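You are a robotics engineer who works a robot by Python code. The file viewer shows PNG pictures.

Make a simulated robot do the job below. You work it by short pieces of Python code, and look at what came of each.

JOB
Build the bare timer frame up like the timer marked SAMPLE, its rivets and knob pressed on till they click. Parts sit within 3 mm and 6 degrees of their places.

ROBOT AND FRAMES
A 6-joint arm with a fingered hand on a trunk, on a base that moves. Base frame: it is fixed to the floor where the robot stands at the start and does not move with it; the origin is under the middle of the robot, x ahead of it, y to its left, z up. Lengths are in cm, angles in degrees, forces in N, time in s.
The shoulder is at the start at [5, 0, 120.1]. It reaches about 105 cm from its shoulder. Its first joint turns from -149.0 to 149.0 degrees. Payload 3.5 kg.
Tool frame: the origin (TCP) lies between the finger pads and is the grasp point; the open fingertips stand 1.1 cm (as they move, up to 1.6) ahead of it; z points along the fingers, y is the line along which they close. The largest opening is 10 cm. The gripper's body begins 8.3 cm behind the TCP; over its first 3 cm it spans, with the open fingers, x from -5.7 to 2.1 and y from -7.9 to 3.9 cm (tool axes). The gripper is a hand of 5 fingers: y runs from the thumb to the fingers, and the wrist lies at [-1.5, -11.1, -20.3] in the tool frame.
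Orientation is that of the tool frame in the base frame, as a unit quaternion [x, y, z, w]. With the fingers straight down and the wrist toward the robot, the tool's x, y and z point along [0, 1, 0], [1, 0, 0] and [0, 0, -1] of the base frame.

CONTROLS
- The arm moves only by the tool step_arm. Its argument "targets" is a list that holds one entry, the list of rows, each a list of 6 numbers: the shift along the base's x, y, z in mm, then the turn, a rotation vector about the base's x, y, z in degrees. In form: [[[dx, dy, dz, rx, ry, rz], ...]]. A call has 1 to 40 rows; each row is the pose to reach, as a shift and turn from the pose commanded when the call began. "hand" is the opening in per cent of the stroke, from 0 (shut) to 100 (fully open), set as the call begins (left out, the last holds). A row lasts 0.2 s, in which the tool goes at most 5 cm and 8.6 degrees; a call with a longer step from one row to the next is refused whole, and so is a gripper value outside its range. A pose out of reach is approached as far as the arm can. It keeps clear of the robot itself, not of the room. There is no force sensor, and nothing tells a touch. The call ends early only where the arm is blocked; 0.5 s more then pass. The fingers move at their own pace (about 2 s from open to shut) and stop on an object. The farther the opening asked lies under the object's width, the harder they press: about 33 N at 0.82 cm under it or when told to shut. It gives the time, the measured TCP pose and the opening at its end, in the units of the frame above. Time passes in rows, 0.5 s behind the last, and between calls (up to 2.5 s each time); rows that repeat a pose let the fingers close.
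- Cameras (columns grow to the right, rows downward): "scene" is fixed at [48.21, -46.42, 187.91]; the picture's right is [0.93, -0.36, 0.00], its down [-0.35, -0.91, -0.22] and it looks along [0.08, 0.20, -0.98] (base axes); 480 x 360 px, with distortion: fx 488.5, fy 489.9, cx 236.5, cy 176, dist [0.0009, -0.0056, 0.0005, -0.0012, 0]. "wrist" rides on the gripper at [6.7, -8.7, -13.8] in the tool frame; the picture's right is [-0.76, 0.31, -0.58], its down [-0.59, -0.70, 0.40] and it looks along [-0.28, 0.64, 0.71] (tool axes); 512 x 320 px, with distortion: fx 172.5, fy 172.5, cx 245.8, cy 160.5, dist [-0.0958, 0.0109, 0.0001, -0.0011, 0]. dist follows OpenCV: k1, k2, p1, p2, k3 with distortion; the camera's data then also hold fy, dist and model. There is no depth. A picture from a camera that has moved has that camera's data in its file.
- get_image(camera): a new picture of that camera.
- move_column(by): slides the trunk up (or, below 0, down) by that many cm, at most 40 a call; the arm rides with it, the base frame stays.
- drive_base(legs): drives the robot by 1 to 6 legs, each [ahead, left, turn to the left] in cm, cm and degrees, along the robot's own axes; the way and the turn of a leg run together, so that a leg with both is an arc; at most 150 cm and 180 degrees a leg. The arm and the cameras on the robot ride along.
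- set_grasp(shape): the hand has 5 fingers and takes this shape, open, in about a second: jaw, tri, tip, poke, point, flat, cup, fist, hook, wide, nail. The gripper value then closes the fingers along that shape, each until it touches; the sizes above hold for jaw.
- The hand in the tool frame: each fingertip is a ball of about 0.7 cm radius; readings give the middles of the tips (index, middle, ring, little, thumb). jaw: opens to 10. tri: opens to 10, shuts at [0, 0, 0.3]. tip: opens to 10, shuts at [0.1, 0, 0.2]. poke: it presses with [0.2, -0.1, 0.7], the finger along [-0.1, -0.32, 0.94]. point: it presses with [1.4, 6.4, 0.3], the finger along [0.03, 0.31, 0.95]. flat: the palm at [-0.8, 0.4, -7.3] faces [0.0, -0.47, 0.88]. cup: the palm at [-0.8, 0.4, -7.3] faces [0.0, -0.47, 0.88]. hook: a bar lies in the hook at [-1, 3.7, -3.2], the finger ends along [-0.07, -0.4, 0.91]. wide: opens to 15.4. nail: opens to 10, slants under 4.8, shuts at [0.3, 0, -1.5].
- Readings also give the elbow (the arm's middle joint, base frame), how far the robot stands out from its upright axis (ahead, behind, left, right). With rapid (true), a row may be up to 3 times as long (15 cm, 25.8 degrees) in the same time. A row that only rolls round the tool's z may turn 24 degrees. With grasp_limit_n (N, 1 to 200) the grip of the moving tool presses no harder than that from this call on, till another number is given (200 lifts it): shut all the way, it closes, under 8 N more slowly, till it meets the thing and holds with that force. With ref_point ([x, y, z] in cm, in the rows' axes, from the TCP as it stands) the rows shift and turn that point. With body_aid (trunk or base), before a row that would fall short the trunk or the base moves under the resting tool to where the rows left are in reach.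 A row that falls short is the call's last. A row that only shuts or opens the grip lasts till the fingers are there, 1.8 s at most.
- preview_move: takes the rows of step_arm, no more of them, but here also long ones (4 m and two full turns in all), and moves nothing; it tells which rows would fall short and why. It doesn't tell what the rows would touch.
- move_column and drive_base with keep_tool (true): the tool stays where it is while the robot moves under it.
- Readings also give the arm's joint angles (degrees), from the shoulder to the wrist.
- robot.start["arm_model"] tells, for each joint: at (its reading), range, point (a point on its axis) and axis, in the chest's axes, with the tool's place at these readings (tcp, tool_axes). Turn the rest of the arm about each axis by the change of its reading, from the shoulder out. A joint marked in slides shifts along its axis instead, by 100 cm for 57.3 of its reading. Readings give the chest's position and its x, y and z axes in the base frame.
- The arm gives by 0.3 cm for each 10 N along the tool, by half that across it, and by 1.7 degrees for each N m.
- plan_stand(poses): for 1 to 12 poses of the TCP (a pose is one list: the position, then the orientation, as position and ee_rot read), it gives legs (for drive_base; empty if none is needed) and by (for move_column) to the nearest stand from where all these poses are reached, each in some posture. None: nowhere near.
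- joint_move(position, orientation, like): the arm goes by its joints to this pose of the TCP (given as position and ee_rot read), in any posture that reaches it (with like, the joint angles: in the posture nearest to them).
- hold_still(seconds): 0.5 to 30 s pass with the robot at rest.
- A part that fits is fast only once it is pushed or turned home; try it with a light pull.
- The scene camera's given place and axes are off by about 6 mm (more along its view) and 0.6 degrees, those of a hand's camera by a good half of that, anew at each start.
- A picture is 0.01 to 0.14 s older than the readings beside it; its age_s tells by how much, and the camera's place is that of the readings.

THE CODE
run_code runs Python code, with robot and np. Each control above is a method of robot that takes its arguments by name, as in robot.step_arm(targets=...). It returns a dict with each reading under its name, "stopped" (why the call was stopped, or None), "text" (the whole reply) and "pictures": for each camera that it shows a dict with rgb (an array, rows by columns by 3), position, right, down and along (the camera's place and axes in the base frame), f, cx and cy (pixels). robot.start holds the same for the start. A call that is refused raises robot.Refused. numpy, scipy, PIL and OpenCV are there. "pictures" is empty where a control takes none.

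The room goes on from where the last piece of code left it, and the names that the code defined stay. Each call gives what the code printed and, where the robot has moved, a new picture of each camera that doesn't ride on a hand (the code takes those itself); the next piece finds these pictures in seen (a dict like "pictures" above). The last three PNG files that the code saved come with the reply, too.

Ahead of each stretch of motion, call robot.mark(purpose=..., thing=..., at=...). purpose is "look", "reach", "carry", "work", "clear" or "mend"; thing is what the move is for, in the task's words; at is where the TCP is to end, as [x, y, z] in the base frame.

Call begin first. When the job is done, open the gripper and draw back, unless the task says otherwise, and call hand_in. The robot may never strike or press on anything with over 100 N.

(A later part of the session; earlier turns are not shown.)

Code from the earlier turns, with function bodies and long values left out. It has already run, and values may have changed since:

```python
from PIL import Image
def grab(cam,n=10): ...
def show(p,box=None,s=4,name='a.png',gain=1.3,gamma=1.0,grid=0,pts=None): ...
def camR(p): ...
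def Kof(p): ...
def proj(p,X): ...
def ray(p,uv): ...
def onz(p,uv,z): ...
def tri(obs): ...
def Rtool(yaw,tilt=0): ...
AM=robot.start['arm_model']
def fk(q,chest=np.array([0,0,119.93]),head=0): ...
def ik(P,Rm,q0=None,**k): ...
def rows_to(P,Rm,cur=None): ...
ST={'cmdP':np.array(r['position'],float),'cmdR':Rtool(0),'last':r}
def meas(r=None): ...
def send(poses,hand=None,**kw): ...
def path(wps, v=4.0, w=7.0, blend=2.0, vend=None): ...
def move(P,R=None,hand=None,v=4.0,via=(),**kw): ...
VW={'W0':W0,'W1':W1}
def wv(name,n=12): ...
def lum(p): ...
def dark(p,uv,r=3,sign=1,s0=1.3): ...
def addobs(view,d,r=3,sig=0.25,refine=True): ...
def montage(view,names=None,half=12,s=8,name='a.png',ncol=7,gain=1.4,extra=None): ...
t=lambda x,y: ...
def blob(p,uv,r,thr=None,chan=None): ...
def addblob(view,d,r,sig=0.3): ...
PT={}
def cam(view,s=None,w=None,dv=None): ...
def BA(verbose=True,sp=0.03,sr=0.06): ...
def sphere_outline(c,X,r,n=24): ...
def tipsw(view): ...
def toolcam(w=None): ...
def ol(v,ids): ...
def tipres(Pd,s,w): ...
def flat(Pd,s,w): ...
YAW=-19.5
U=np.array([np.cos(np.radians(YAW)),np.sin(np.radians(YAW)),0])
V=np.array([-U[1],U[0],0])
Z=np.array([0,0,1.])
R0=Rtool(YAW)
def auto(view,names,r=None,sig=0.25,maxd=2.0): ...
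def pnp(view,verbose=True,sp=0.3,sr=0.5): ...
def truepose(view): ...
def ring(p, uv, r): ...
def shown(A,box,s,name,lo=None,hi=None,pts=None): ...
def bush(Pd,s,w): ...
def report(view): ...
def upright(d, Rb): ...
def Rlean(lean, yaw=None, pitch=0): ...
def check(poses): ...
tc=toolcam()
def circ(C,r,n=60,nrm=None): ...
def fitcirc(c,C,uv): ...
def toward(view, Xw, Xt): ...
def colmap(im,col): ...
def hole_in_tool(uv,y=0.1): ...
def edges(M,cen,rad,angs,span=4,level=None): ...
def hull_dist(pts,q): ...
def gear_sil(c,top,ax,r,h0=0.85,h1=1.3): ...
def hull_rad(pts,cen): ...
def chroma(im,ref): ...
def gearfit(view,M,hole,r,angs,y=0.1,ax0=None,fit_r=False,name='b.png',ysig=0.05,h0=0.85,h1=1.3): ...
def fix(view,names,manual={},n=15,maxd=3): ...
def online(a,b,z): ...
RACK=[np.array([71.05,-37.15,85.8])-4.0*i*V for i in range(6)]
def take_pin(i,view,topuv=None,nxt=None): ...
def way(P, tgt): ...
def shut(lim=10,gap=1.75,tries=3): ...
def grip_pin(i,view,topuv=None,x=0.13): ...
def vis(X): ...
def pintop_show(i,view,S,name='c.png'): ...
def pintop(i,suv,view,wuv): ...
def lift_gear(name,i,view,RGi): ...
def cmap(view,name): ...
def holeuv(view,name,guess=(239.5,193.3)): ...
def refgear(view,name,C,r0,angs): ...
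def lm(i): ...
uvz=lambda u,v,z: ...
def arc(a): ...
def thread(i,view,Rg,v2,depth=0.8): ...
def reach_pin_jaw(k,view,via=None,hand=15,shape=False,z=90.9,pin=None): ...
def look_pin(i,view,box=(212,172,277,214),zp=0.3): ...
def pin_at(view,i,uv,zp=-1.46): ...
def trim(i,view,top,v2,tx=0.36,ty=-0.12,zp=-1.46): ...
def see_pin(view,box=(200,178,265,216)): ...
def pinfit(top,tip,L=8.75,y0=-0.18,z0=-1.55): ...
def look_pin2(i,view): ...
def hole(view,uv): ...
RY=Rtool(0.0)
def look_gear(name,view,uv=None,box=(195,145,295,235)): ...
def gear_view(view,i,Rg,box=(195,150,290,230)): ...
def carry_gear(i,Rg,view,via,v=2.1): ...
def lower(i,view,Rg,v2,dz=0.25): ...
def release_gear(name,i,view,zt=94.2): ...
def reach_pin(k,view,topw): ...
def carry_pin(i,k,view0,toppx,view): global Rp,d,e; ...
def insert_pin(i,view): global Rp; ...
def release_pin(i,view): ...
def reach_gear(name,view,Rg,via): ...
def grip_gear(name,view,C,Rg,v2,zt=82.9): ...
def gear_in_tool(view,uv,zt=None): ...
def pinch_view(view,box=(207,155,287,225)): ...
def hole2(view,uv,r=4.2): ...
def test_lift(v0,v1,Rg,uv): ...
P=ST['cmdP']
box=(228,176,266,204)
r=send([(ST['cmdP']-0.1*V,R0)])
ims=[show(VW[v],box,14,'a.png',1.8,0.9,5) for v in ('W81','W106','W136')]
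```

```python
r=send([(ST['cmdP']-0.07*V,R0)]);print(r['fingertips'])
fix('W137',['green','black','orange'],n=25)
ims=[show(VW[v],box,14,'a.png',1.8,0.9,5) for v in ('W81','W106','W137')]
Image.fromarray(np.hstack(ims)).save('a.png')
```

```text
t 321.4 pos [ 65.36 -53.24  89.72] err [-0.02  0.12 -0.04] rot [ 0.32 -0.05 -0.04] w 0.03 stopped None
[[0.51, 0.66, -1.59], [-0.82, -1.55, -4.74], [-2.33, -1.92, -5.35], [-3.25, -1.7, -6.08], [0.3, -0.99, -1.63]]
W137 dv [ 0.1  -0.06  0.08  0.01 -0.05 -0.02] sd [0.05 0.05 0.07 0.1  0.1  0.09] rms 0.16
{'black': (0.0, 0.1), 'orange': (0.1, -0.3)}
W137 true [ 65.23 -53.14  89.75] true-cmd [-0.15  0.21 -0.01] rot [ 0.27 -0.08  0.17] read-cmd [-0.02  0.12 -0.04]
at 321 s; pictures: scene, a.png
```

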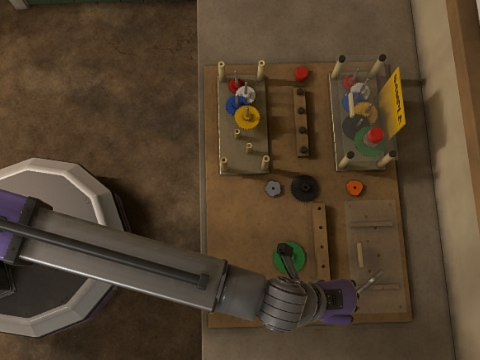

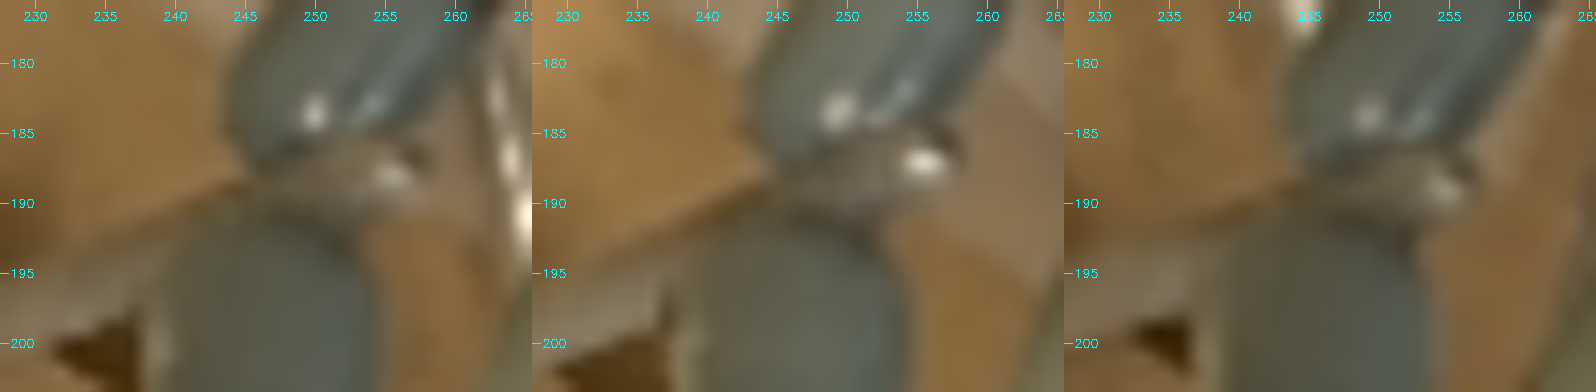

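```python
b=PT['b5'];robot.mark(purpose='carry',thing='axle pin 5',at=[b[0],b[1],90.3])
P=ST['cmdP']
r=send([(P+h*Z+v*V+0.3*v*U,R0) for h,v in ((0.15,0.12),(0.6,0.16),(1.0,0.14),(1.15,0.13))]);print(r['fingertips'])
look_pin(4,'W138',box=(205,172,270,214),zp=-1.46)
```

```text
t 322.6 pos [ 65.36 -53.18  90.93] err [-0.1   0.07  0.02] rot [ 0.32 -0.05 -0.04] w 0.01 stopped None
[[0.51, 0.66, -1.59], [-0.82, -1.55, -4.74], [-2.33, -1.92, -5.35], [-3.25, -1.7, -6.08], [0.34, -0.94, -1.44]]
W138 dv [ 0.02 -0.05  0.03 -0.    0.01  0.04] sd [0.03 0.03 0.05 0.09 0.1  0.07] rms 0.19
{'green': (0.2, -0.2), 'black': (-0.3, 0.1), 'orange': (0.2, 0.1)}
W138 true [ 65.44 -53.06  90.9 ] true-cmd [-0.02  0.18 -0.01] rot [ 0.22 -0.    0.26] read-cmd [-0.1   0.07  0.02]
upright pin in tool [ 0.88 -0.02 -1.46]
at 323 s; pictures: scene, b.png
```

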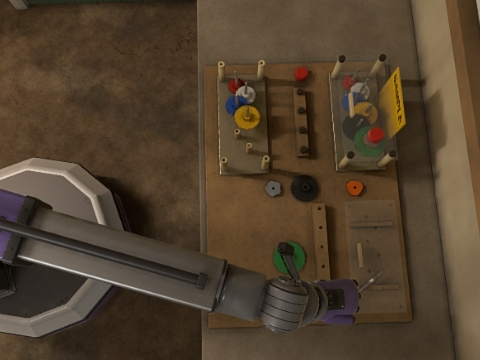

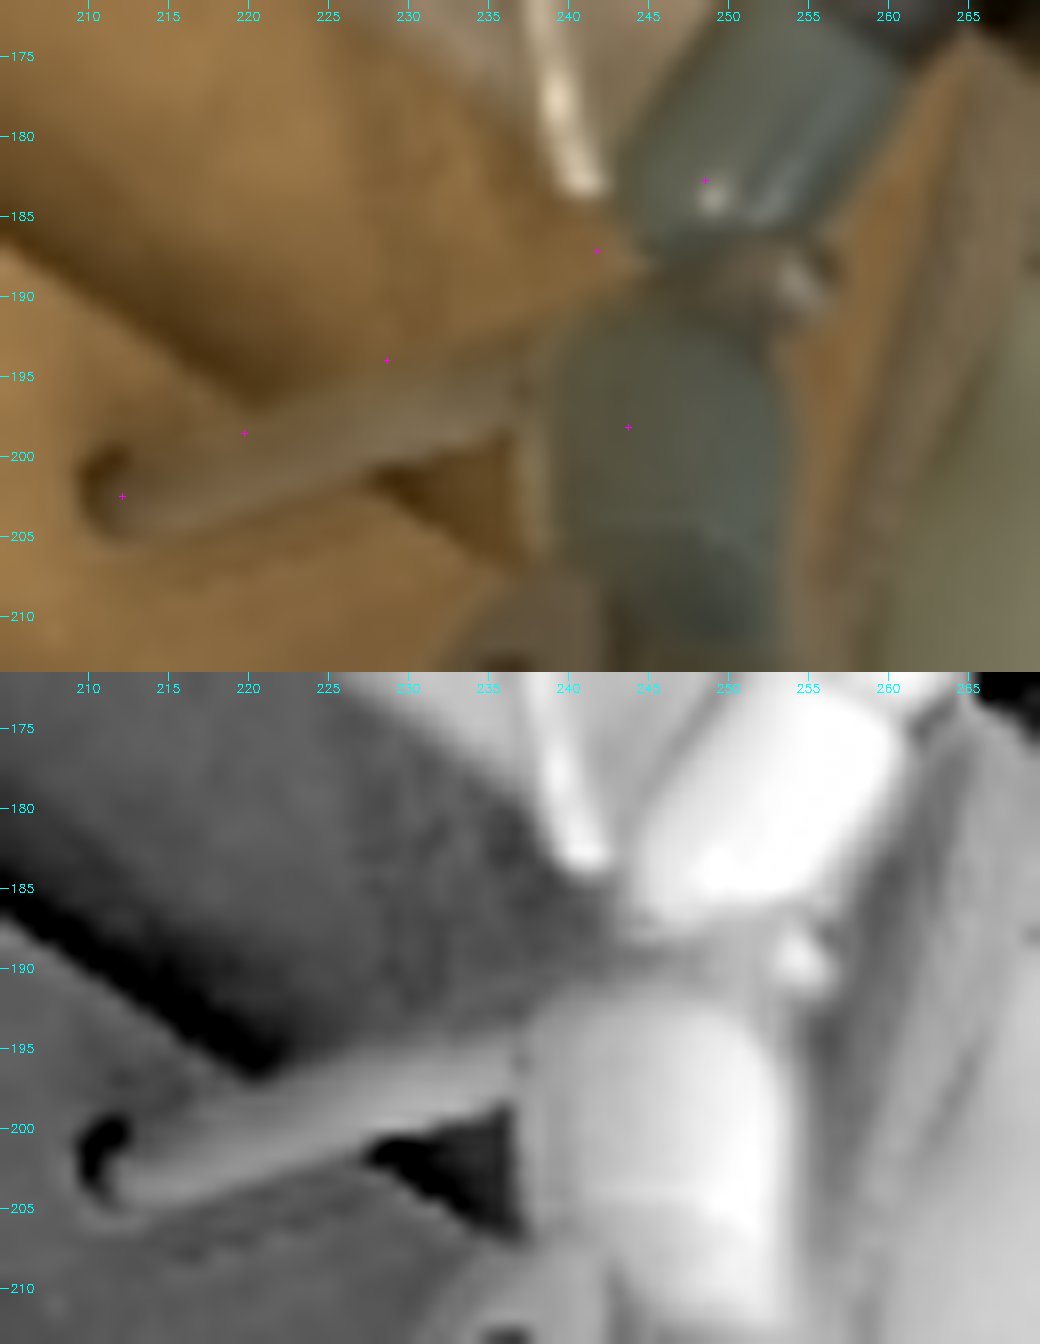

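```python
P=ST['cmdP']
r=send([(P+h*Z-0.07*h*V,R0) for h in (0.1,0.2,0.3,0.4,0.45)]);print(r['fingertips'])
fix('W139',['green','black','orange'],n=25)
ims=[show(VW[v],(205,176,266,210),12,'a.png',1.8,0.9,5) for v in ('W138','W139')]
Image.fromarray(np.hstack(ims)).save('a.png')
```

```text
t 324.0 pos [ 65.32 -53.02  91.25] err [-0.13  0.26 -0.11] rot [ 0.32 -0.05 -0.04] w 0.01 stopped None
[[0.51, 0.66, -1.59], [-0.82, -1.55, -4.74], [-2.33, -1.92, -5.35], [-3.25, -1.7, -6.08], [0.34, -0.94, -1.44]]
W139 dv [ 0.09 -0.02 -0.01 -0.02 -0.03  0.02] sd [0.03 0.03 0.06 0.1  0.1  0.07] rms 0.26
{'green': (0.0, -0.3), 'black': (-0.2, 0.4), 'orange': (0.3, -0.2)}
W139 true [ 65.41 -53.03  91.33] true-cmd [-0.04  0.25 -0.03] rot [ 0.22 -0.09  0.28] read-cmd [-0.13  0.26 -0.11]
at 324 s; pictures: scene, a.png
```

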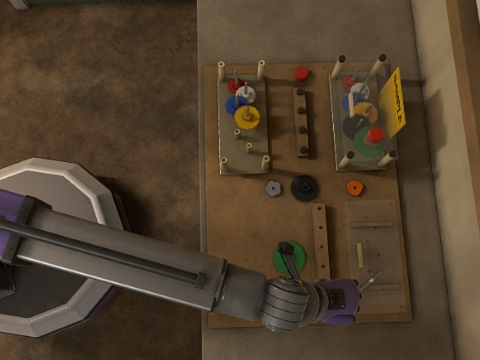

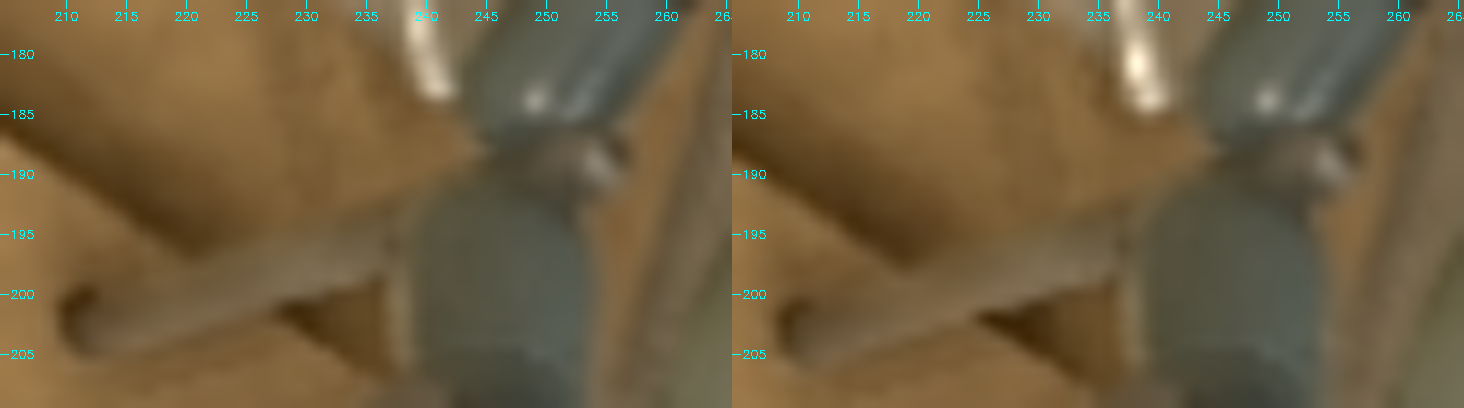

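```python
import inspect
S=grab('scene',8);show(S,(120,60,480,360),3,'a.png',1.0,0.9,20)
show(VW['W139'],(0,0,512,320),2,'b.png',1.2,0.9,20)
```

```text
at 324 s; pictures: a.png, b.png
```

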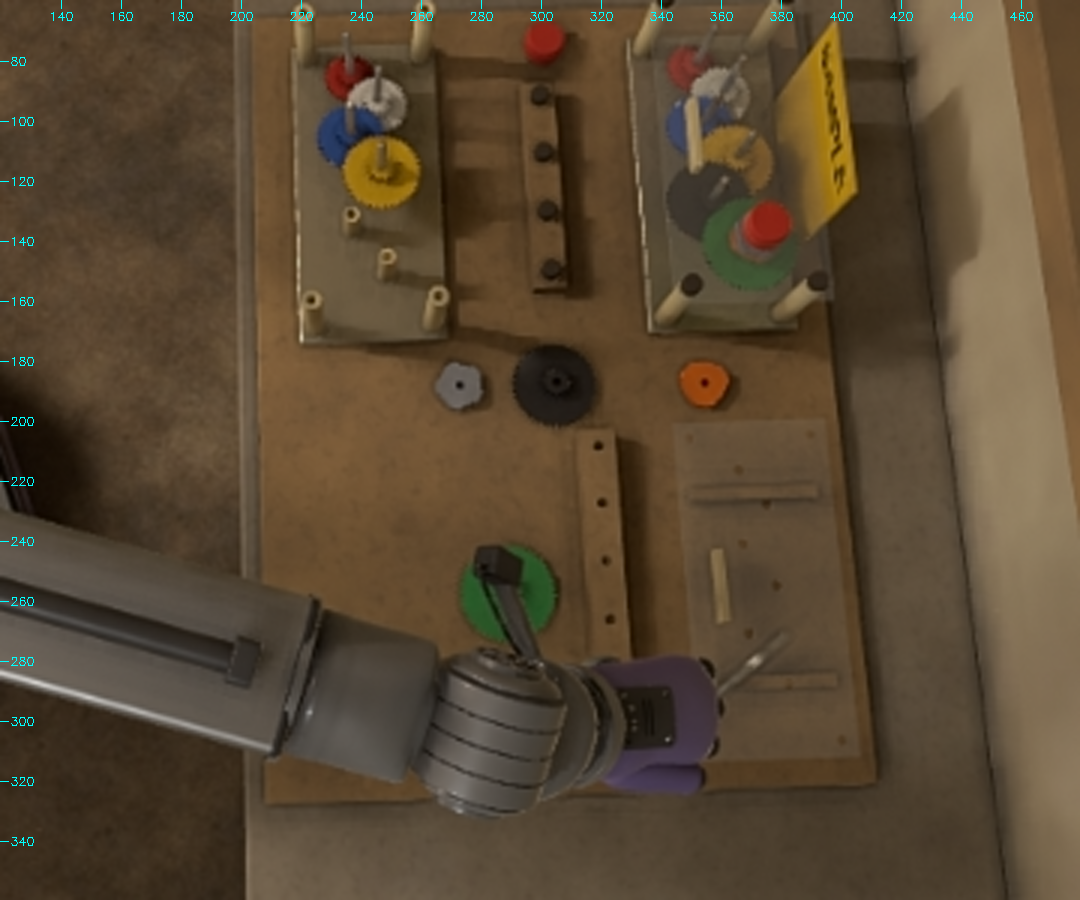

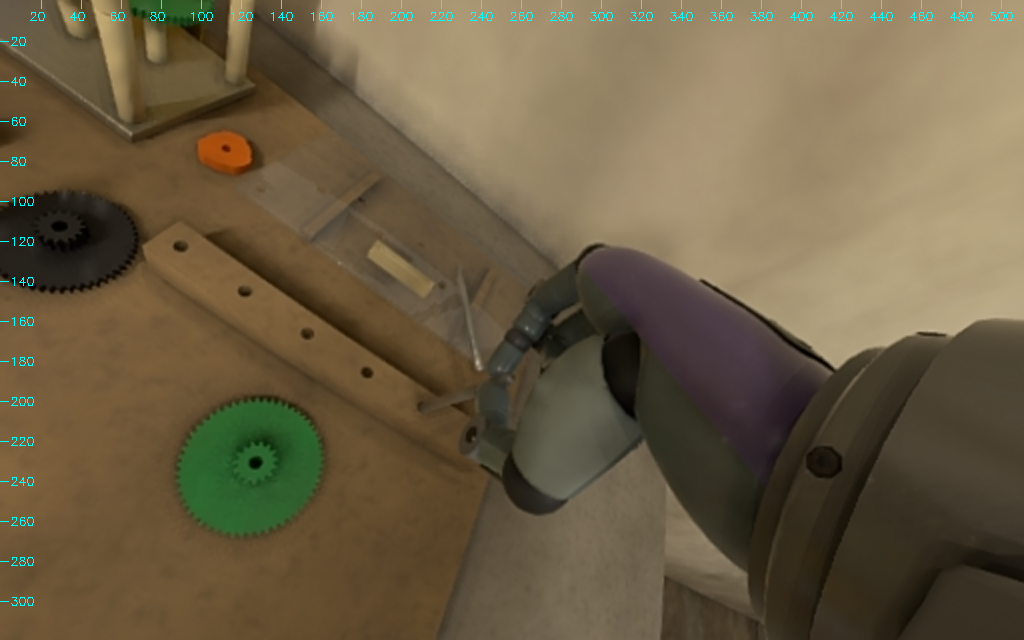

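```python
carry_pin(4,4,'W139',(253.9,189.0),'W140')
```

```text
[ 0.2  -0.15 -2.41] [0.89 0.03 6.31]
t 329.1 pos [ 60.86 -16.31  95.21] err [ 0.05  0.03 -0.03] rot [ 0.29 -0.38  0.03] w 0.0 stopped None
[[0.52, 0.3, -1.69], [-0.79, -1.47, -4.61], [-2.34, -1.84, -5.28], [-3.2, -1.8, -6.08], [0.23, -0.73, -1.5]]
W140 dv [-0.11  0.04  0.02  0.04 -0.03 -0.16] sd [0.03 0.02 0.04 0.1  0.09 0.08] rms 0.47
{'pFL': (-0.1, -0.3), 'pFR': (0.2, 0.5), 'pNL': (-0.2, 0.2), 'sFL': (1.2, 0.2), 'sFR': (-0.1, -0.8), 'r1': (-0.2, -0.0)}
W140 true [ 60.71 -16.15  95.25] true-cmd [-0.1   0.2   0.01] rot [ 0.29 -0.29 -0.14] read-cmd [ 0.05  0.03 -0.03]
tip-bush [0.07 0.06 0.81]
at 329 s; pictures: scene, b.png, c.png
```

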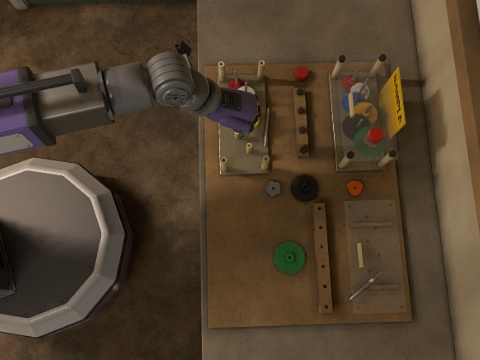

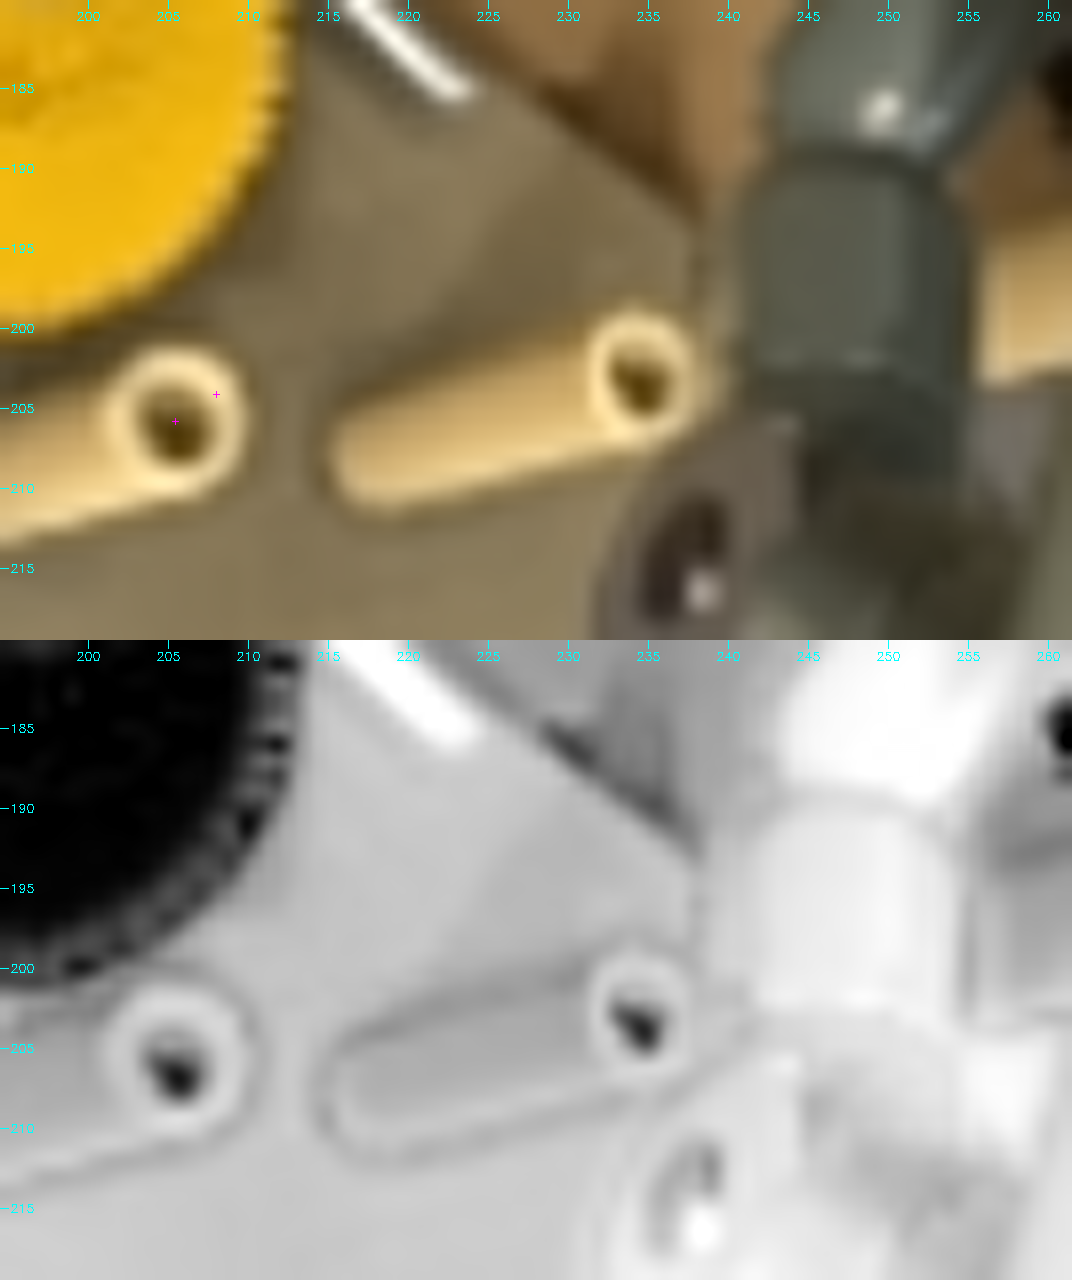

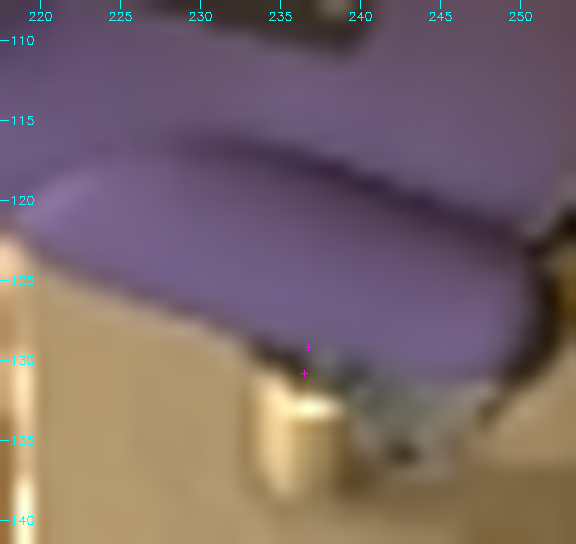

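```python
S=grab('scene',20);VW['S140']=S;show(S,(210,55,320,185),8,'a.png',1.2,0.9,10)
show(VW['W140'],(100,90,300,260),6,'b.png',1.3,0.9,10)
```

```text
at 329 s; pictures: a.png, b.png
```

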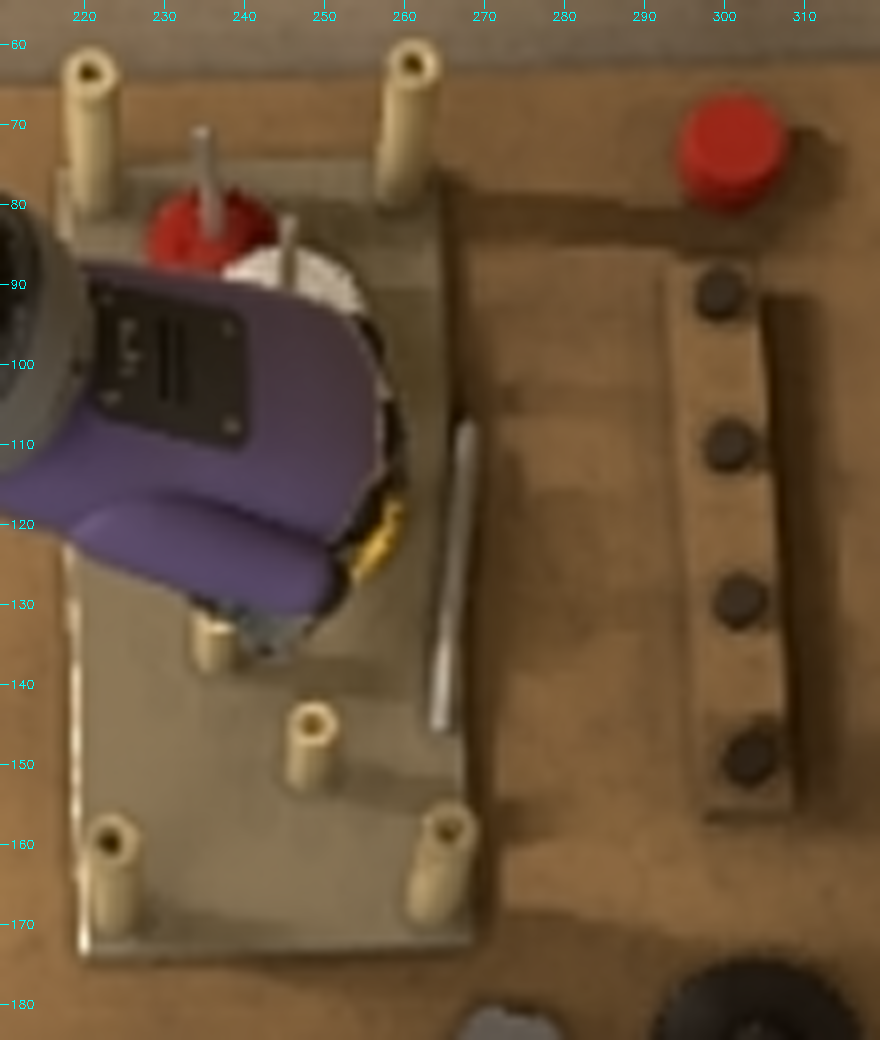

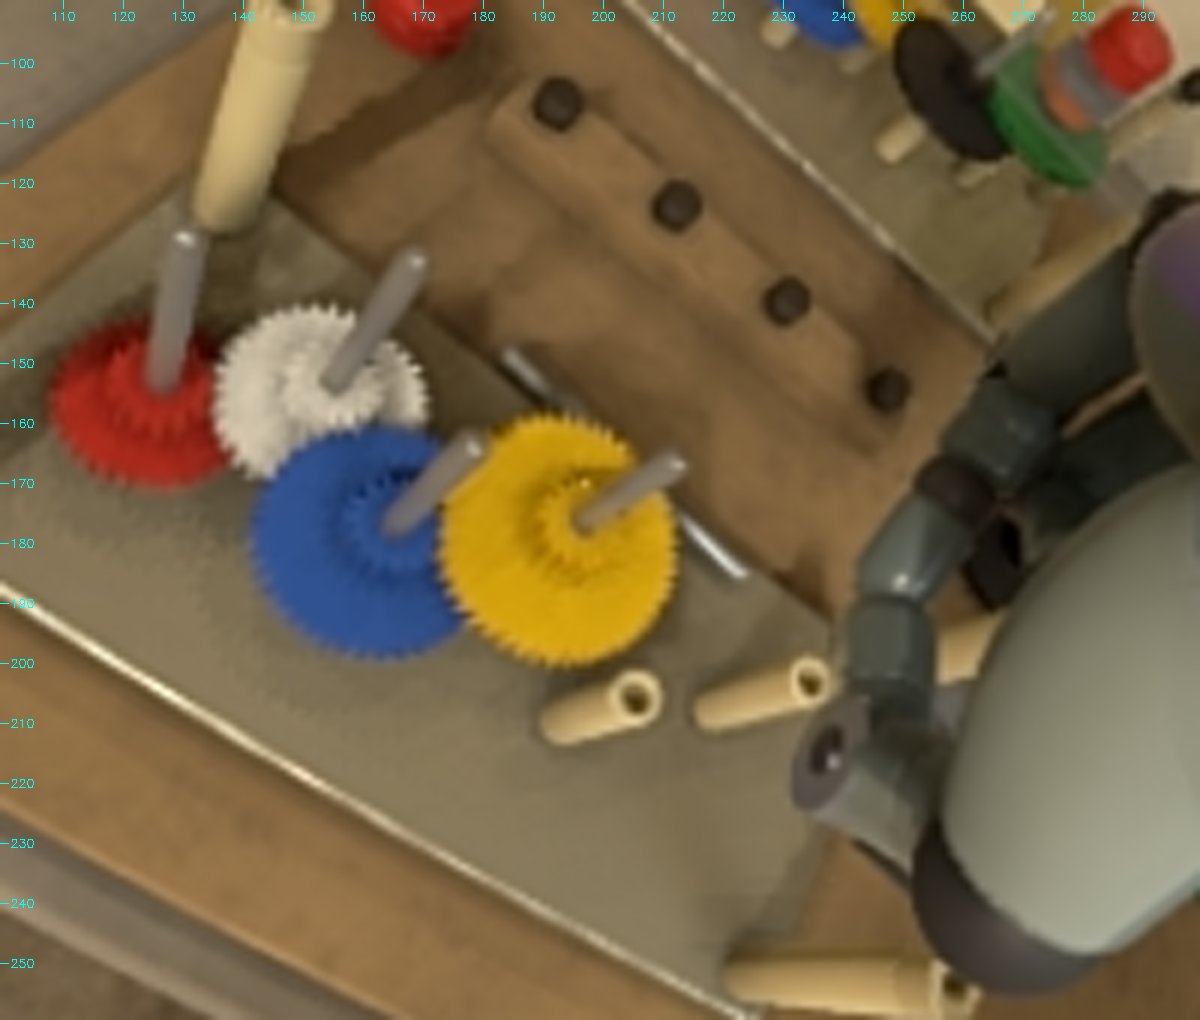

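```python
def uvz(X):
    X=np.atleast_2d(X);return np.round(np.c_[X@U,X@V,X[:,2]],2)
def W(u,v,z): return u*U+v*V+z*Z
cS=cam('S0')
for s,w in (((267.8,107.8),(184.6,148.6)),((264.3,145.3),(223.0,184.9))):
    X,res=tri([(cS,s),(cam('W140'),w)]);print(X,uvz(X),res,uvz(onz(cS,[s],84.25)))
for n in ['b1','b2','b3','b4','b5','b6','pNL','pNR','pFL','pFR','r1','r4','gray','black','green','orange','knob','sNL']: print(n,uvz(PT[n]))
print(uvz(np.array(RACK)))
show(VW['S140'],(305,190,415,325),8,'a.png',1.5,0.9,10)
show(VW['W67'],(0,0,512,320),2,'b.png',1.3,0.9,20)
show(VW['W139'],(110,60,280,230),6,'c.png',1.7,0.9,10)
print(AM)
```

```text
[ 69.57 -12.22  84.6 ] [[69.66 11.71 84.6 ]] [array([-0.1,  0.1]), array([-0. , -0.2])] [[69.71 11.87 84.25]]
[ 65.65 -19.97  84.54] [[68.55  3.09 84.54]] [array([ 0.1, -0.1]), array([0. , 0.2])] [[68.55  3.15 84.25]]
b1 [[62.83 16.71 85.46]]
b2 [[64.54 14.26 86.12]]
b3 [[62.65 11.55 86.77]]
b4 [[64.7   8.59 87.42]]
b5 [[62.49  5.39 88.07]]
b6 [[64.91  1.93 88.73]]
pNL [[59.55 -1.96 91.99]]
pNR [[68.13 -1.89 91.99]]
pFL [[59.5  19.1  91.99]]
pFR [[68.09 19.08 91.99]]
r1 [[76.92 15.17 85.37]]
r4 [[76.89  1.65 85.39]]
gray [[69.98 -6.42 84.1 ]]
black [[76.87 -6.49 84.74]]
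green [[ 72.68 -21.28  84.73]]
orange [[87.65 -6.74 84.14]]
knob [[77.63 19.95 84.95]]
sNL [[85.14 -1.81 92.89]]
[[ 79.38 -11.3   85.8 ]
 [ 79.38 -15.3   85.8 ]
 [ 79.38 -19.3   85.8 ]
 [ 79.38 -23.3   85.8 ]
 [ 79.38 -27.3   85.8 ]
 [ 79.38 -31.3   85.8 ]]
{'at': [83.32, 93.83, 0.0, 6.37, 36.71, -89.05, -82.36], 'range': [[-147.0, 147.0], [38.0, 138.0], [0.0, 0.0], [0.0, 19.0], [-164.0, 164.0], [-115.0, 115.0], [-172.0, 172.0]], 'point': [[5.04, 0.08, -12.97], [5.04, 0.09, 0.03], [9.22, -35.59, 2.46], [10.74, -48.59, 3.34], [10.74, -48.59, 3.34], [11.9, -58.49, 4.02], [15.82, -58.5, -1.18]], 'axis': [[-0.0004, -0.0007, -1.0], [-0.9932, -0.1163, 0.0004], [0.0, 0.0, 0.0], [0.1161, -0.991, 0.0674], [0.1161, -0.991, 0.0674], [-0.7918, -0.1333, -0.5961], [0.6016, -0.0007, -0.7988]], 'slides': [False, False, False, True, False, False, False], 'tcp': [23.02, -57.01, -16.28], 'tool_axes': [[0.0001, 1.0, -0.0007], [1.0, -0.0001, -0.0003], [-0.0003, -0.0007, -1.0]]}
at 329 s; pictures: a.png, b.png, c.png
```

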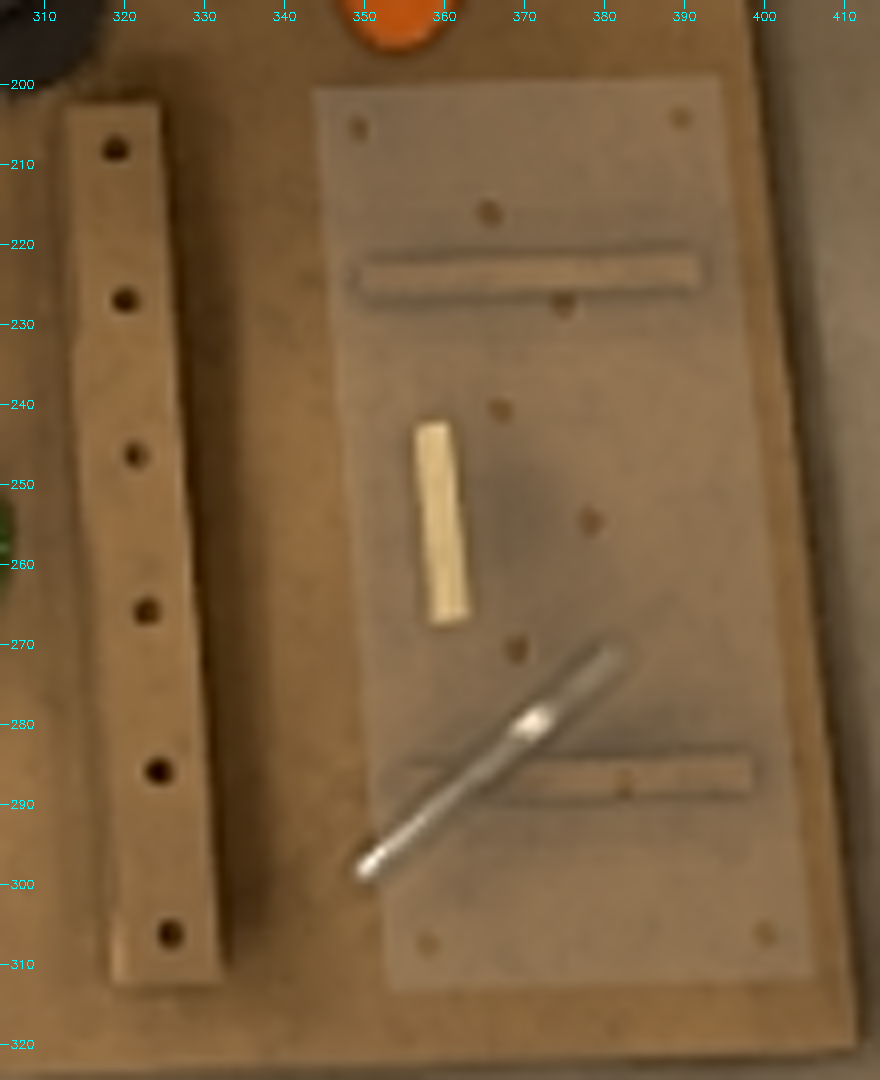

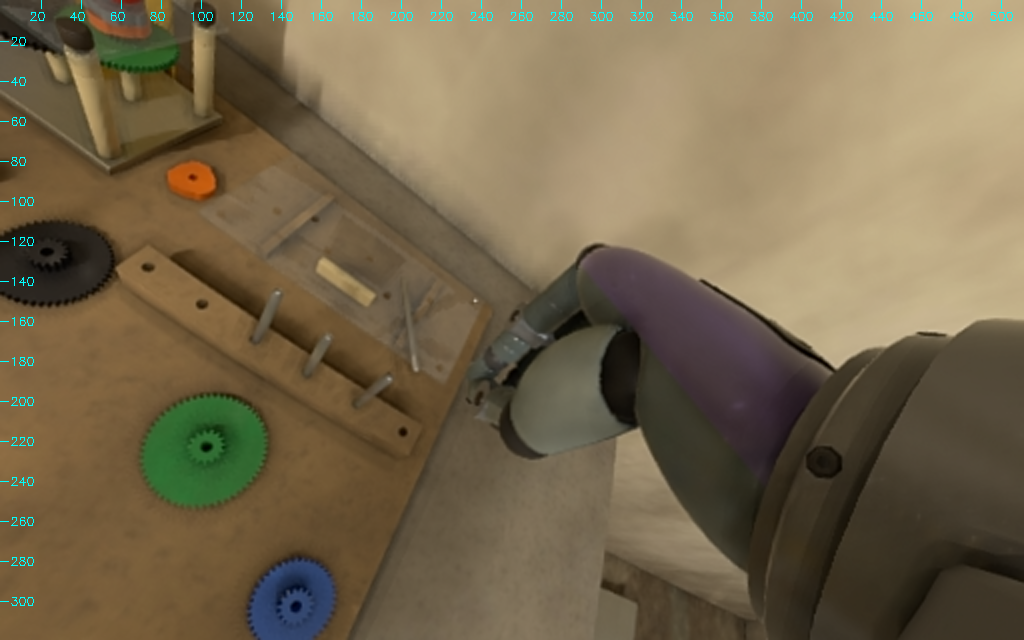

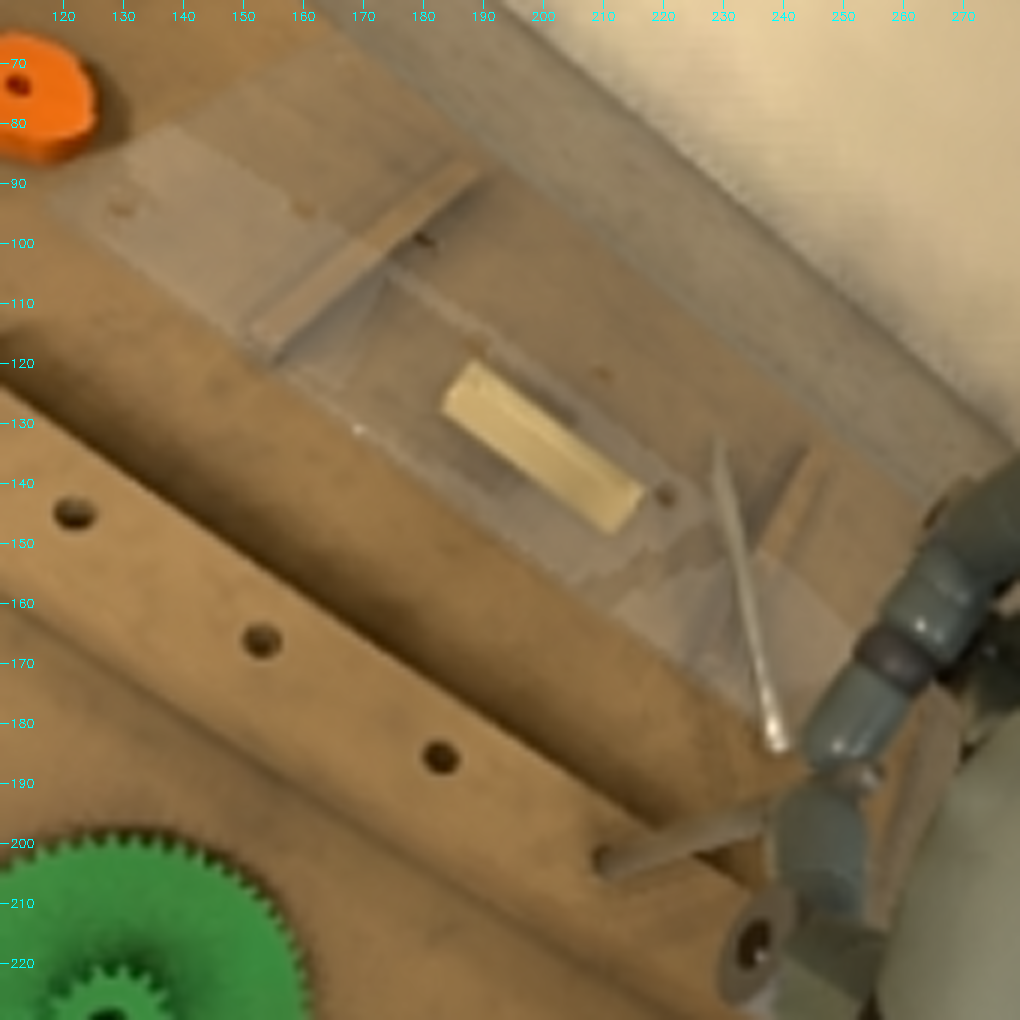

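```python
c139=cam('W139')
for nm,s,w in (('pin near',(350.3,297.9),(239.0,183.2)),('pin far',(381.2,271.3),(229.2,133.5)),('hFL',(349.3,205.3),(129.7,94.2)),('h1',(365.8,216),(159.7,94)),('h2',(374.8,227.3),(180,99.3)),('h3',(367,240.8),(188.5,117.5)),('h4',(378.2,254.6),(210,121.8)),('h5',(369,270.5),(220.4,142)),
    ('handle FL',(356.3,242.5),(186.0,122.8)),('handle FR',(360.5,242.1),(188.5,119.3)),('handle NR',(363,266.7),(217,141.2)),('handle NL',(358.5,267.2),(214.3,145)),('corner FL',(343.6,200.4),(117,93))):
    X,res=tri([(cS,s),(c139,w)]);print(nm,X,uvz(X),res)
def bp(uv,x):
    d=ray(tc,uv)[0];return np.round(tc['position']+d*(x-tc['position'][0])/d[0],2)
show(VW['W140'],(215,110,345,270),7,'a.png',1.7,0.8,10,pts=proj(tc,VW['W140']['tips']))
for nm,uv,x in (('idx tip',(249,186),0.55),('DIP',(258.5,171),0.7),('PIP',(267,161),0.8),('MCP',(295,130),1.1),('thumb IP cap',(237.5,215),0.9),('thumb MCP',(268,245),0.3)):
    print(nm,[bp(uv,xx) for xx in (x-0.3,x,x+0.3)])
print(tc['position'])
```

```text
pin near [ 69.76 -56.4   85.26] [[ 84.59 -29.88  85.26]] [array([-0.1,  0.1]), array([-0.1, -0.2])]
pin far [ 77.87 -53.88  85.32] [[ 91.39 -24.79  85.32]] [array([-0. ,  0.1]), array([-0.1, -0.1])]
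hFL [ 77.53 -38.93  84.8 ] [[ 86.08 -10.81  84.8 ]] [array([0., 0.]), array([-0.1, -0. ])]
h1 [ 79.86 -42.24  84.79] [[ 89.38 -13.16  84.79]] [array([-0.1, -0.1]), array([0.2, 0.1])]
h2 [ 80.64 -45.11  84.8 ] [[ 91.07 -15.61  84.8 ]] [array([-0. , -0.1]), array([0.2, 0.1])]
h3 [ 77.92 -47.11  84.78] [[ 89.18 -18.4   84.78]] [array([-0. , -0.1]), array([0.1, 0.1])]
h4 [ 78.92 -50.53  84.79] [[ 91.26 -21.29  84.79]] [array([-0. , -0.2]), array([0.2, 0.2])]
h5 [ 75.74 -52.77  84.95] [[ 89.01 -24.46  84.95]] [array([ 0.1, -0.3]), array([0.2, 0.3])]
handle FL [ 75.14 -46.66  86.75] [[ 86.41 -18.9   86.75]] [array([0. , 0.2]), array([-0.2, -0.2])]
handle FR [ 76.04 -46.89  86.57] [[ 87.33 -18.82  86.57]] [array([0. , 0.1]), array([-0.1, -0.1])]
handle NR [ 74.5  -51.58  86.42] [[ 87.45 -23.75  86.42]] [array([ 0. , -0.1]), array([0.1, 0.1])]
handle NL [ 73.62 -51.29  86.47] [[ 86.52 -23.77  86.47]] [array([ 0.1, -0.4]), array([0.3, 0.4])]
corner FL [ 76.85 -37.57  84.81] [[84.98 -9.76 84.81]] [array([0.2, 0.2]), array([-0.6, -0.1])]
idx tip [array([ 0.25,  0.53, -1.39]), array([ 0.55,  0.1 , -1.99]), array([ 0.85, -0.32, -2.58])]
DIP [array([ 0.4 ,  1.82, -2.49]), array([ 0.7 ,  1.33, -3.05]), array([ 1.  ,  0.83, -3.6 ])]
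PIP [array([ 0.5 ,  2.46, -3.61]), array([ 0.8 ,  1.93, -4.12]), array([ 1.1 ,  1.39, -4.63])]
MCP [array([ 0.8 ,  4.03, -7.04]), array([ 1.1 ,  3.38, -7.4 ]), array([ 1.4 ,  2.74, -7.76])]
thumb IP cap [array([ 0.6 , -2.88, -1.96]), array([ 0.9 , -3.15, -2.56]), array([ 1.2 , -3.43, -3.16])]
thumb MCP [array([ 0.  , -5.25, -5.82]), array([ 0.3 , -5.39, -6.2 ]), array([ 0.6 , -5.53, -6.57])]
[  6.59  -8.42 -13.98]
at 329 s; pictures: a.png
```

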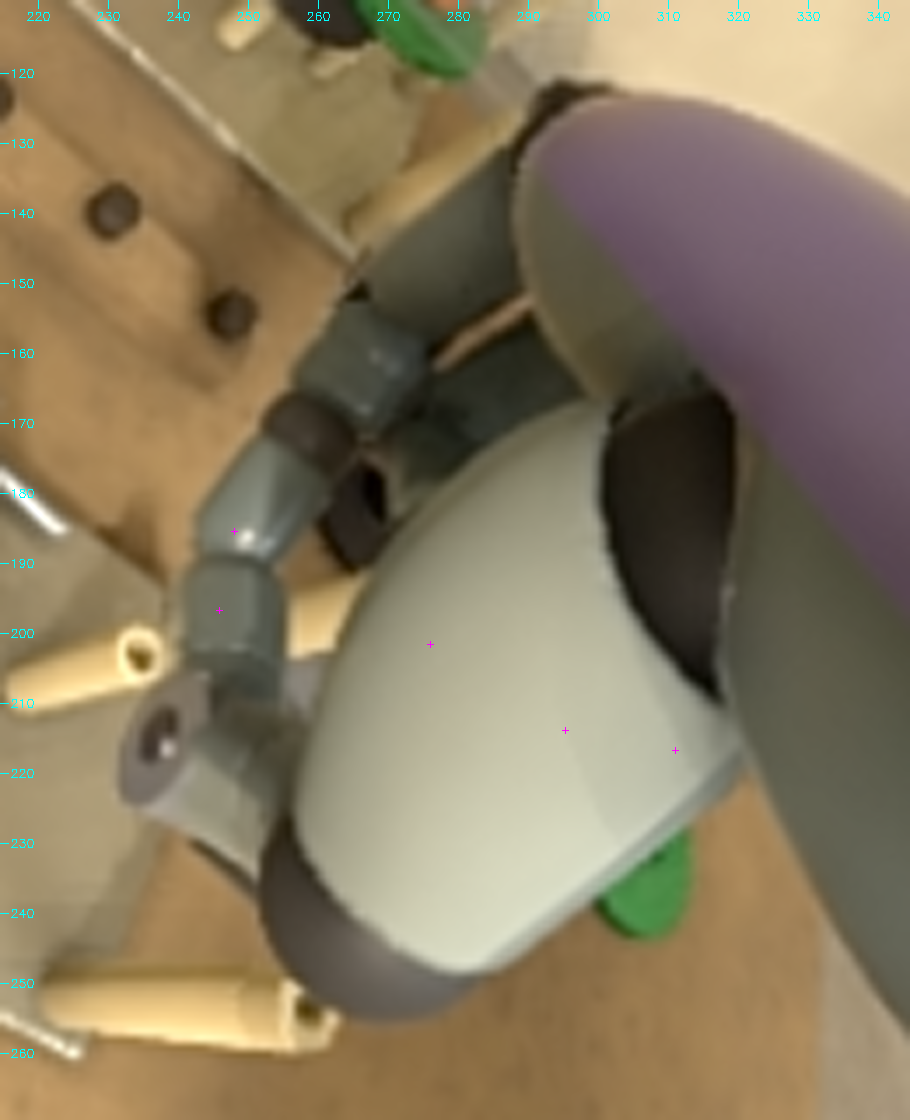

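```python
print(ST['last']['text'])
CH=np.array([-9.75,-6.98,119.97])
def Rhor(a):
    # tool x down, fingers pointing a degrees to the left of U
    z=np.cos(np.radians(a))*U+np.sin(np.radians(a))*V;x=-Z;return np.array([x,np.cross(z,x),z]).T
A=np.array([69.76,-56.4,85.27]);B=np.array([77.87,-53.88,85.27]);dp=(B-A)/np.linalg.norm(B-A);hd=np.degrees(np.arctan2(dp[1],dp[0]));print(hd)
PN=np.array([0.3,-0.1,-1.5])
Rk=Rtool(hd-90);g=A+2.2*dp+0.4*Z-Rk@PN;print(g)
for q0 in ([30,90,0,6,0,-60,0],[30,90,0,6,60,-60,-60],[30,90,0,6,-60,-60,60],[30,90,0,6,100,60,0],[30,90,0,6,-100,60,0]):
    q,e=ik(g,Rk,q0=q0,chest=CH);print('pick',q,round(e,3))
for a in (-20,-10,0,10):
    Rh=Rhor(a);P=PT['b5']+5.2*Z-Rh@PN
    for q0 in ([0,90,0,6,0,30,0],[0,90,0,6,0,-30,0],[0,90,0,6,90,-30,0],[0,90,0,6,-90,-30,0]):
        q,e=ik(P,Rh,q0=q0,chest=CH);print(a,q,round(e,3))
```

```text
time_s: 329.1
position: [60.86, -16.31, 95.21]
ee_rot: [0.816, 0.577, -0.034, 0.014]
grip_width: 0.0
shape: nail
fingertips: [[0.52, 0.3, -1.69], [-0.79, -1.47, -4.61], [-2.34, -1.84, -5.28], [-3.2, -1.8, -6.08], [0.23, -0.73, -1.5]]
joint angles: [6.0, 85.7, 0.0, 4.4, -14.2, -51.9, 17.6]
elbow: [40.53, -11.88, 116.69]
joints allow a turn about the tool's z of: [110.0, -140.0]
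trunk travel left (down, up): [-69.6, 1.4]
robot x, y, heading: [-9.72, -6.77, -0.1]
stands out: [75.6, 33.9, 32.0, 32.0]
chest position: [-9.59, -6.93, 119.95]
chest axes: [[1.0, 0.0, -0.0008], [0.0, 1.0, -0.0005], [0.0008, 0.0005, 1.0]]
17.261456373953724
[ 71.6  -55.93  84.17]
pick [ 28.49  79.2    0.    20.   -30.79 -55.04  56.75] 0.0
pick [ 28.49  79.2    0.    20.   -30.79 -55.04  56.75] 0.0
pick [ 28.49  79.2    0.    20.   -30.79 -55.04  56.75] 0.0
pick [  28.48   79.21    0.     20.01  149.22   55.04 -123.24] 0.0
pick [ 28.49  79.2    0.    20.   -30.79 -55.04  56.75] 0.0
-20 [  7.04  60.61   0.     1.59  -9.17  29.73 -81.99] 0.0
-20 [  7.04  60.61   0.     1.59  -9.17  29.73 -81.99] 0.0
-20 [  7.04  60.61   0.     1.59  -9.17  29.73 -81.99] 0.0
-20 [   7.02   60.63    0.      1.58 -189.15  -29.72   98.  ] 0.0
-10 [ 11.92  60.8    0.     1.77 -35.82  34.61 -59.25] 0.0
-10 [ 11.92  60.8    0.     1.77 -35.82  34.61 -59.25] 0.0
-10 [ 11.92  60.8    0.     1.77 -35.82  34.61 -59.25] 0.0
-10 [ 11.92  60.8    0.     1.77 -35.82  34.61 -59.25] 0.0
0 [ 16.44  61.5    0.     2.42 -54.62  43.21 -44.2 ] 0.0
0 [ 16.44  61.5    0.     2.42 -54.62  43.21 -44.2 ] 0.0
0 [  16.41   61.5     0.      2.42  125.39  -43.2  -224.21] 0.0
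0 [ 16.44  61.5    0.     2.42 -54.62  43.21 -44.2 ] 0.0
10 [ 20.27  62.58   0.     3.51 -67.27  53.39 -35.02] 0.0
10 [ 20.27  62.58   0.     3.51 -67.27  53.39 -35.02] 0.0
10 [  20.25   62.58    0.      3.5   112.74  -53.39 -215.03] 0.0
10 [ 20.27  62.58   0.     3.51 -67.27  53.39 -35.02] 0.0
at 329 s; pictures: none, as the robot has not moved
```

```python
tests={'pick':(g,Rk),'pick up':(g+6*Z,Rk),'ins5':(PT['b5']+4.5*Z-Rhor(-10)@PN,Rhor(-10)),'ins5 hi':(PT['b5']+10*Z-Rhor(-10)@PN,Rhor(-10)),'ins6':(PT['b6']+6*Z-Rhor(10)@PN,Rhor(10)),'gear5':(PT['b5'],RY),'gear5 hi':(PT['b5']+7*Z,RY),'handle':(W(86.9,-21.3,85.5),R0),'knob':(PT['knob'],R0),'pNL':(PT['pNL']+2*Z,R0),'pFL':(PT['pFL']+2*Z,R0),'orange':(PT['orange'],RY),'plate on':(W(60.5,8.6,94),R0),'corr':(W(73,7,83),Rtool(YAW+90))}
for sh in ((0,0),(0,-6),(0,-10),(0,-14),(2,-10)):
    print(sh,{k:(lambda q:(round(q[3],1),int(q[5])))(ik(P,R,q0=[20,80,0,6,-20,(30 if k[:3]=='ins' else -50),0],chest=CH+np.r_[sh,0])[0]) for k,(P,R) in tests.items()})
```

```text
(0, 0) {'pick': (np.float64(20.0), -55), 'pick up': (np.float64(19.5), -58), 'ins5': (np.float64(2.0), 35), 'ins5 hi': (np.float64(0.5), 30), 'ins6': (np.float64(4.5), 55), 'gear5': (np.float64(4.9), -42), 'gear5 hi': (np.float64(4.3), -49), 'handle': (np.float64(18.7), -43), 'knob': (np.float64(15.5), -44), 'pNL': (np.float64(1.8), -46), 'pFL': (np.float64(5.1), -52), 'orange': (np.float64(19.1), -45), 'plate on': (np.float64(3.4), -48), 'corr': (np.float64(17.5), -78)}
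(0, -6) {'pick': (np.float64(18.5), -56), 'pick up': (np.float64(18.0), -60), 'ins5': (np.float64(1.5), 32), 'ins5 hi': (np.float64(0.1), 27), 'ins6': (np.float64(3.4), 50), 'gear5': (np.float64(4.4), -41), 'gear5 hi': (np.float64(3.8), -48), 'handle': (np.float64(17.1), -42), 'knob': (np.float64(15.7), -46), 'pNL': (np.float64(1.1), -47), 'pFL': (np.float64(5.7), -54), 'orange': (np.float64(18.0), -44), 'plate on': (np.float64(3.4), -50), 'corr': (np.float64(16.7), -75)}
(0, -10) {'pick': (np.float64(17.6), -57), 'pick up': (np.float64(17.1), -61), 'ins5': (np.float64(1.5), 31), 'ins5 hi': (np.float64(0.0), 25), 'ins6': (np.float64(2.8), 47), 'gear5': (np.float64(4.3), -40), 'gear5 hi': (np.float64(3.7), -48), 'handle': (np.float64(16.1), -42), 'knob': (np.float64(16.0), -47), 'pNL': (np.float64(0.9), -48), 'pFL': (np.float64(6.3), -56), 'orange': (np.float64(17.3), -43), 'plate on': (np.float64(3.7), -51), 'corr': (np.float64(16.2), -73)}
(0, -14) {'pick': (np.float64(16.8), -59), 'pick up': (np.float64(16.3), -62), 'ins5': (np.float64(1.6), 30), 'ins5 hi': (np.float64(0.2), 24), 'ins6': (np.float64(2.4), 43), 'gear5': (np.float64(4.4), -41), 'gear5 hi': (np.float64(3.8), -48), 'handle': (np.float64(15.3), -42), 'knob': (np.float64(16.5), -49), 'pNL': (np.float64(0.9), -49), 'pFL': (np.float64(7.1), -57), 'orange': (np.float64(16.8), -42), 'plate on': (np.float64(4.0), -53), 'corr': (np.float64(15.9), -71)}
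(2, -10) {'pick': (np.float64(16.6), -57), 'pick up': (np.float64(16.0), -61), 'ins5': (np.float64(0.5), 32), 'ins5 hi': (np.float64(-1.0), 26), 'ins6': (np.float64(1.8), 48), 'gear5': (np.float64(3.2), -40), 'gear5 hi': (np.float64(2.6), -47), 'handle': (np.float64(15.1), -42), 'knob': (np.float64(14.9), -47), 'pNL': (np.float64(-0.2), -48), 'pFL': (np.float64(5.3), -56), 'orange': (np.float64(16.2), -43), 'plate on': (np.float64(2.5), -51), 'corr': (np.float64(15.1), -73)}
at 329 s; pictures: none, as the robot has not moved
```

```python
a=np.linspace(0,2*np.pi,40)
pts=np.r_[proj(cS,np.c_[-11.2+33*np.cos(a),-18.8+33*np.sin(a),0*a+5]),proj(cS,np.c_[-9.7+33*np.cos(a),-6.8+33*np.sin(a),0*a+25])]
show(VW['S140'],None,2,'a.png',1.6,0.8,40,pts=pts)
show(VW['W0'],None,2,'b.png',1.6,0.8,40,pts=proj(cam('W0'),np.c_[-11.2+33*np.cos(a),-18.8+33*np.sin(a),0*a+5]))
show(VW['S0'],None,2,'c.png',1.6,0.8,40)
```

```text
at 329 s; pictures: a.png, b.png, c.png
```

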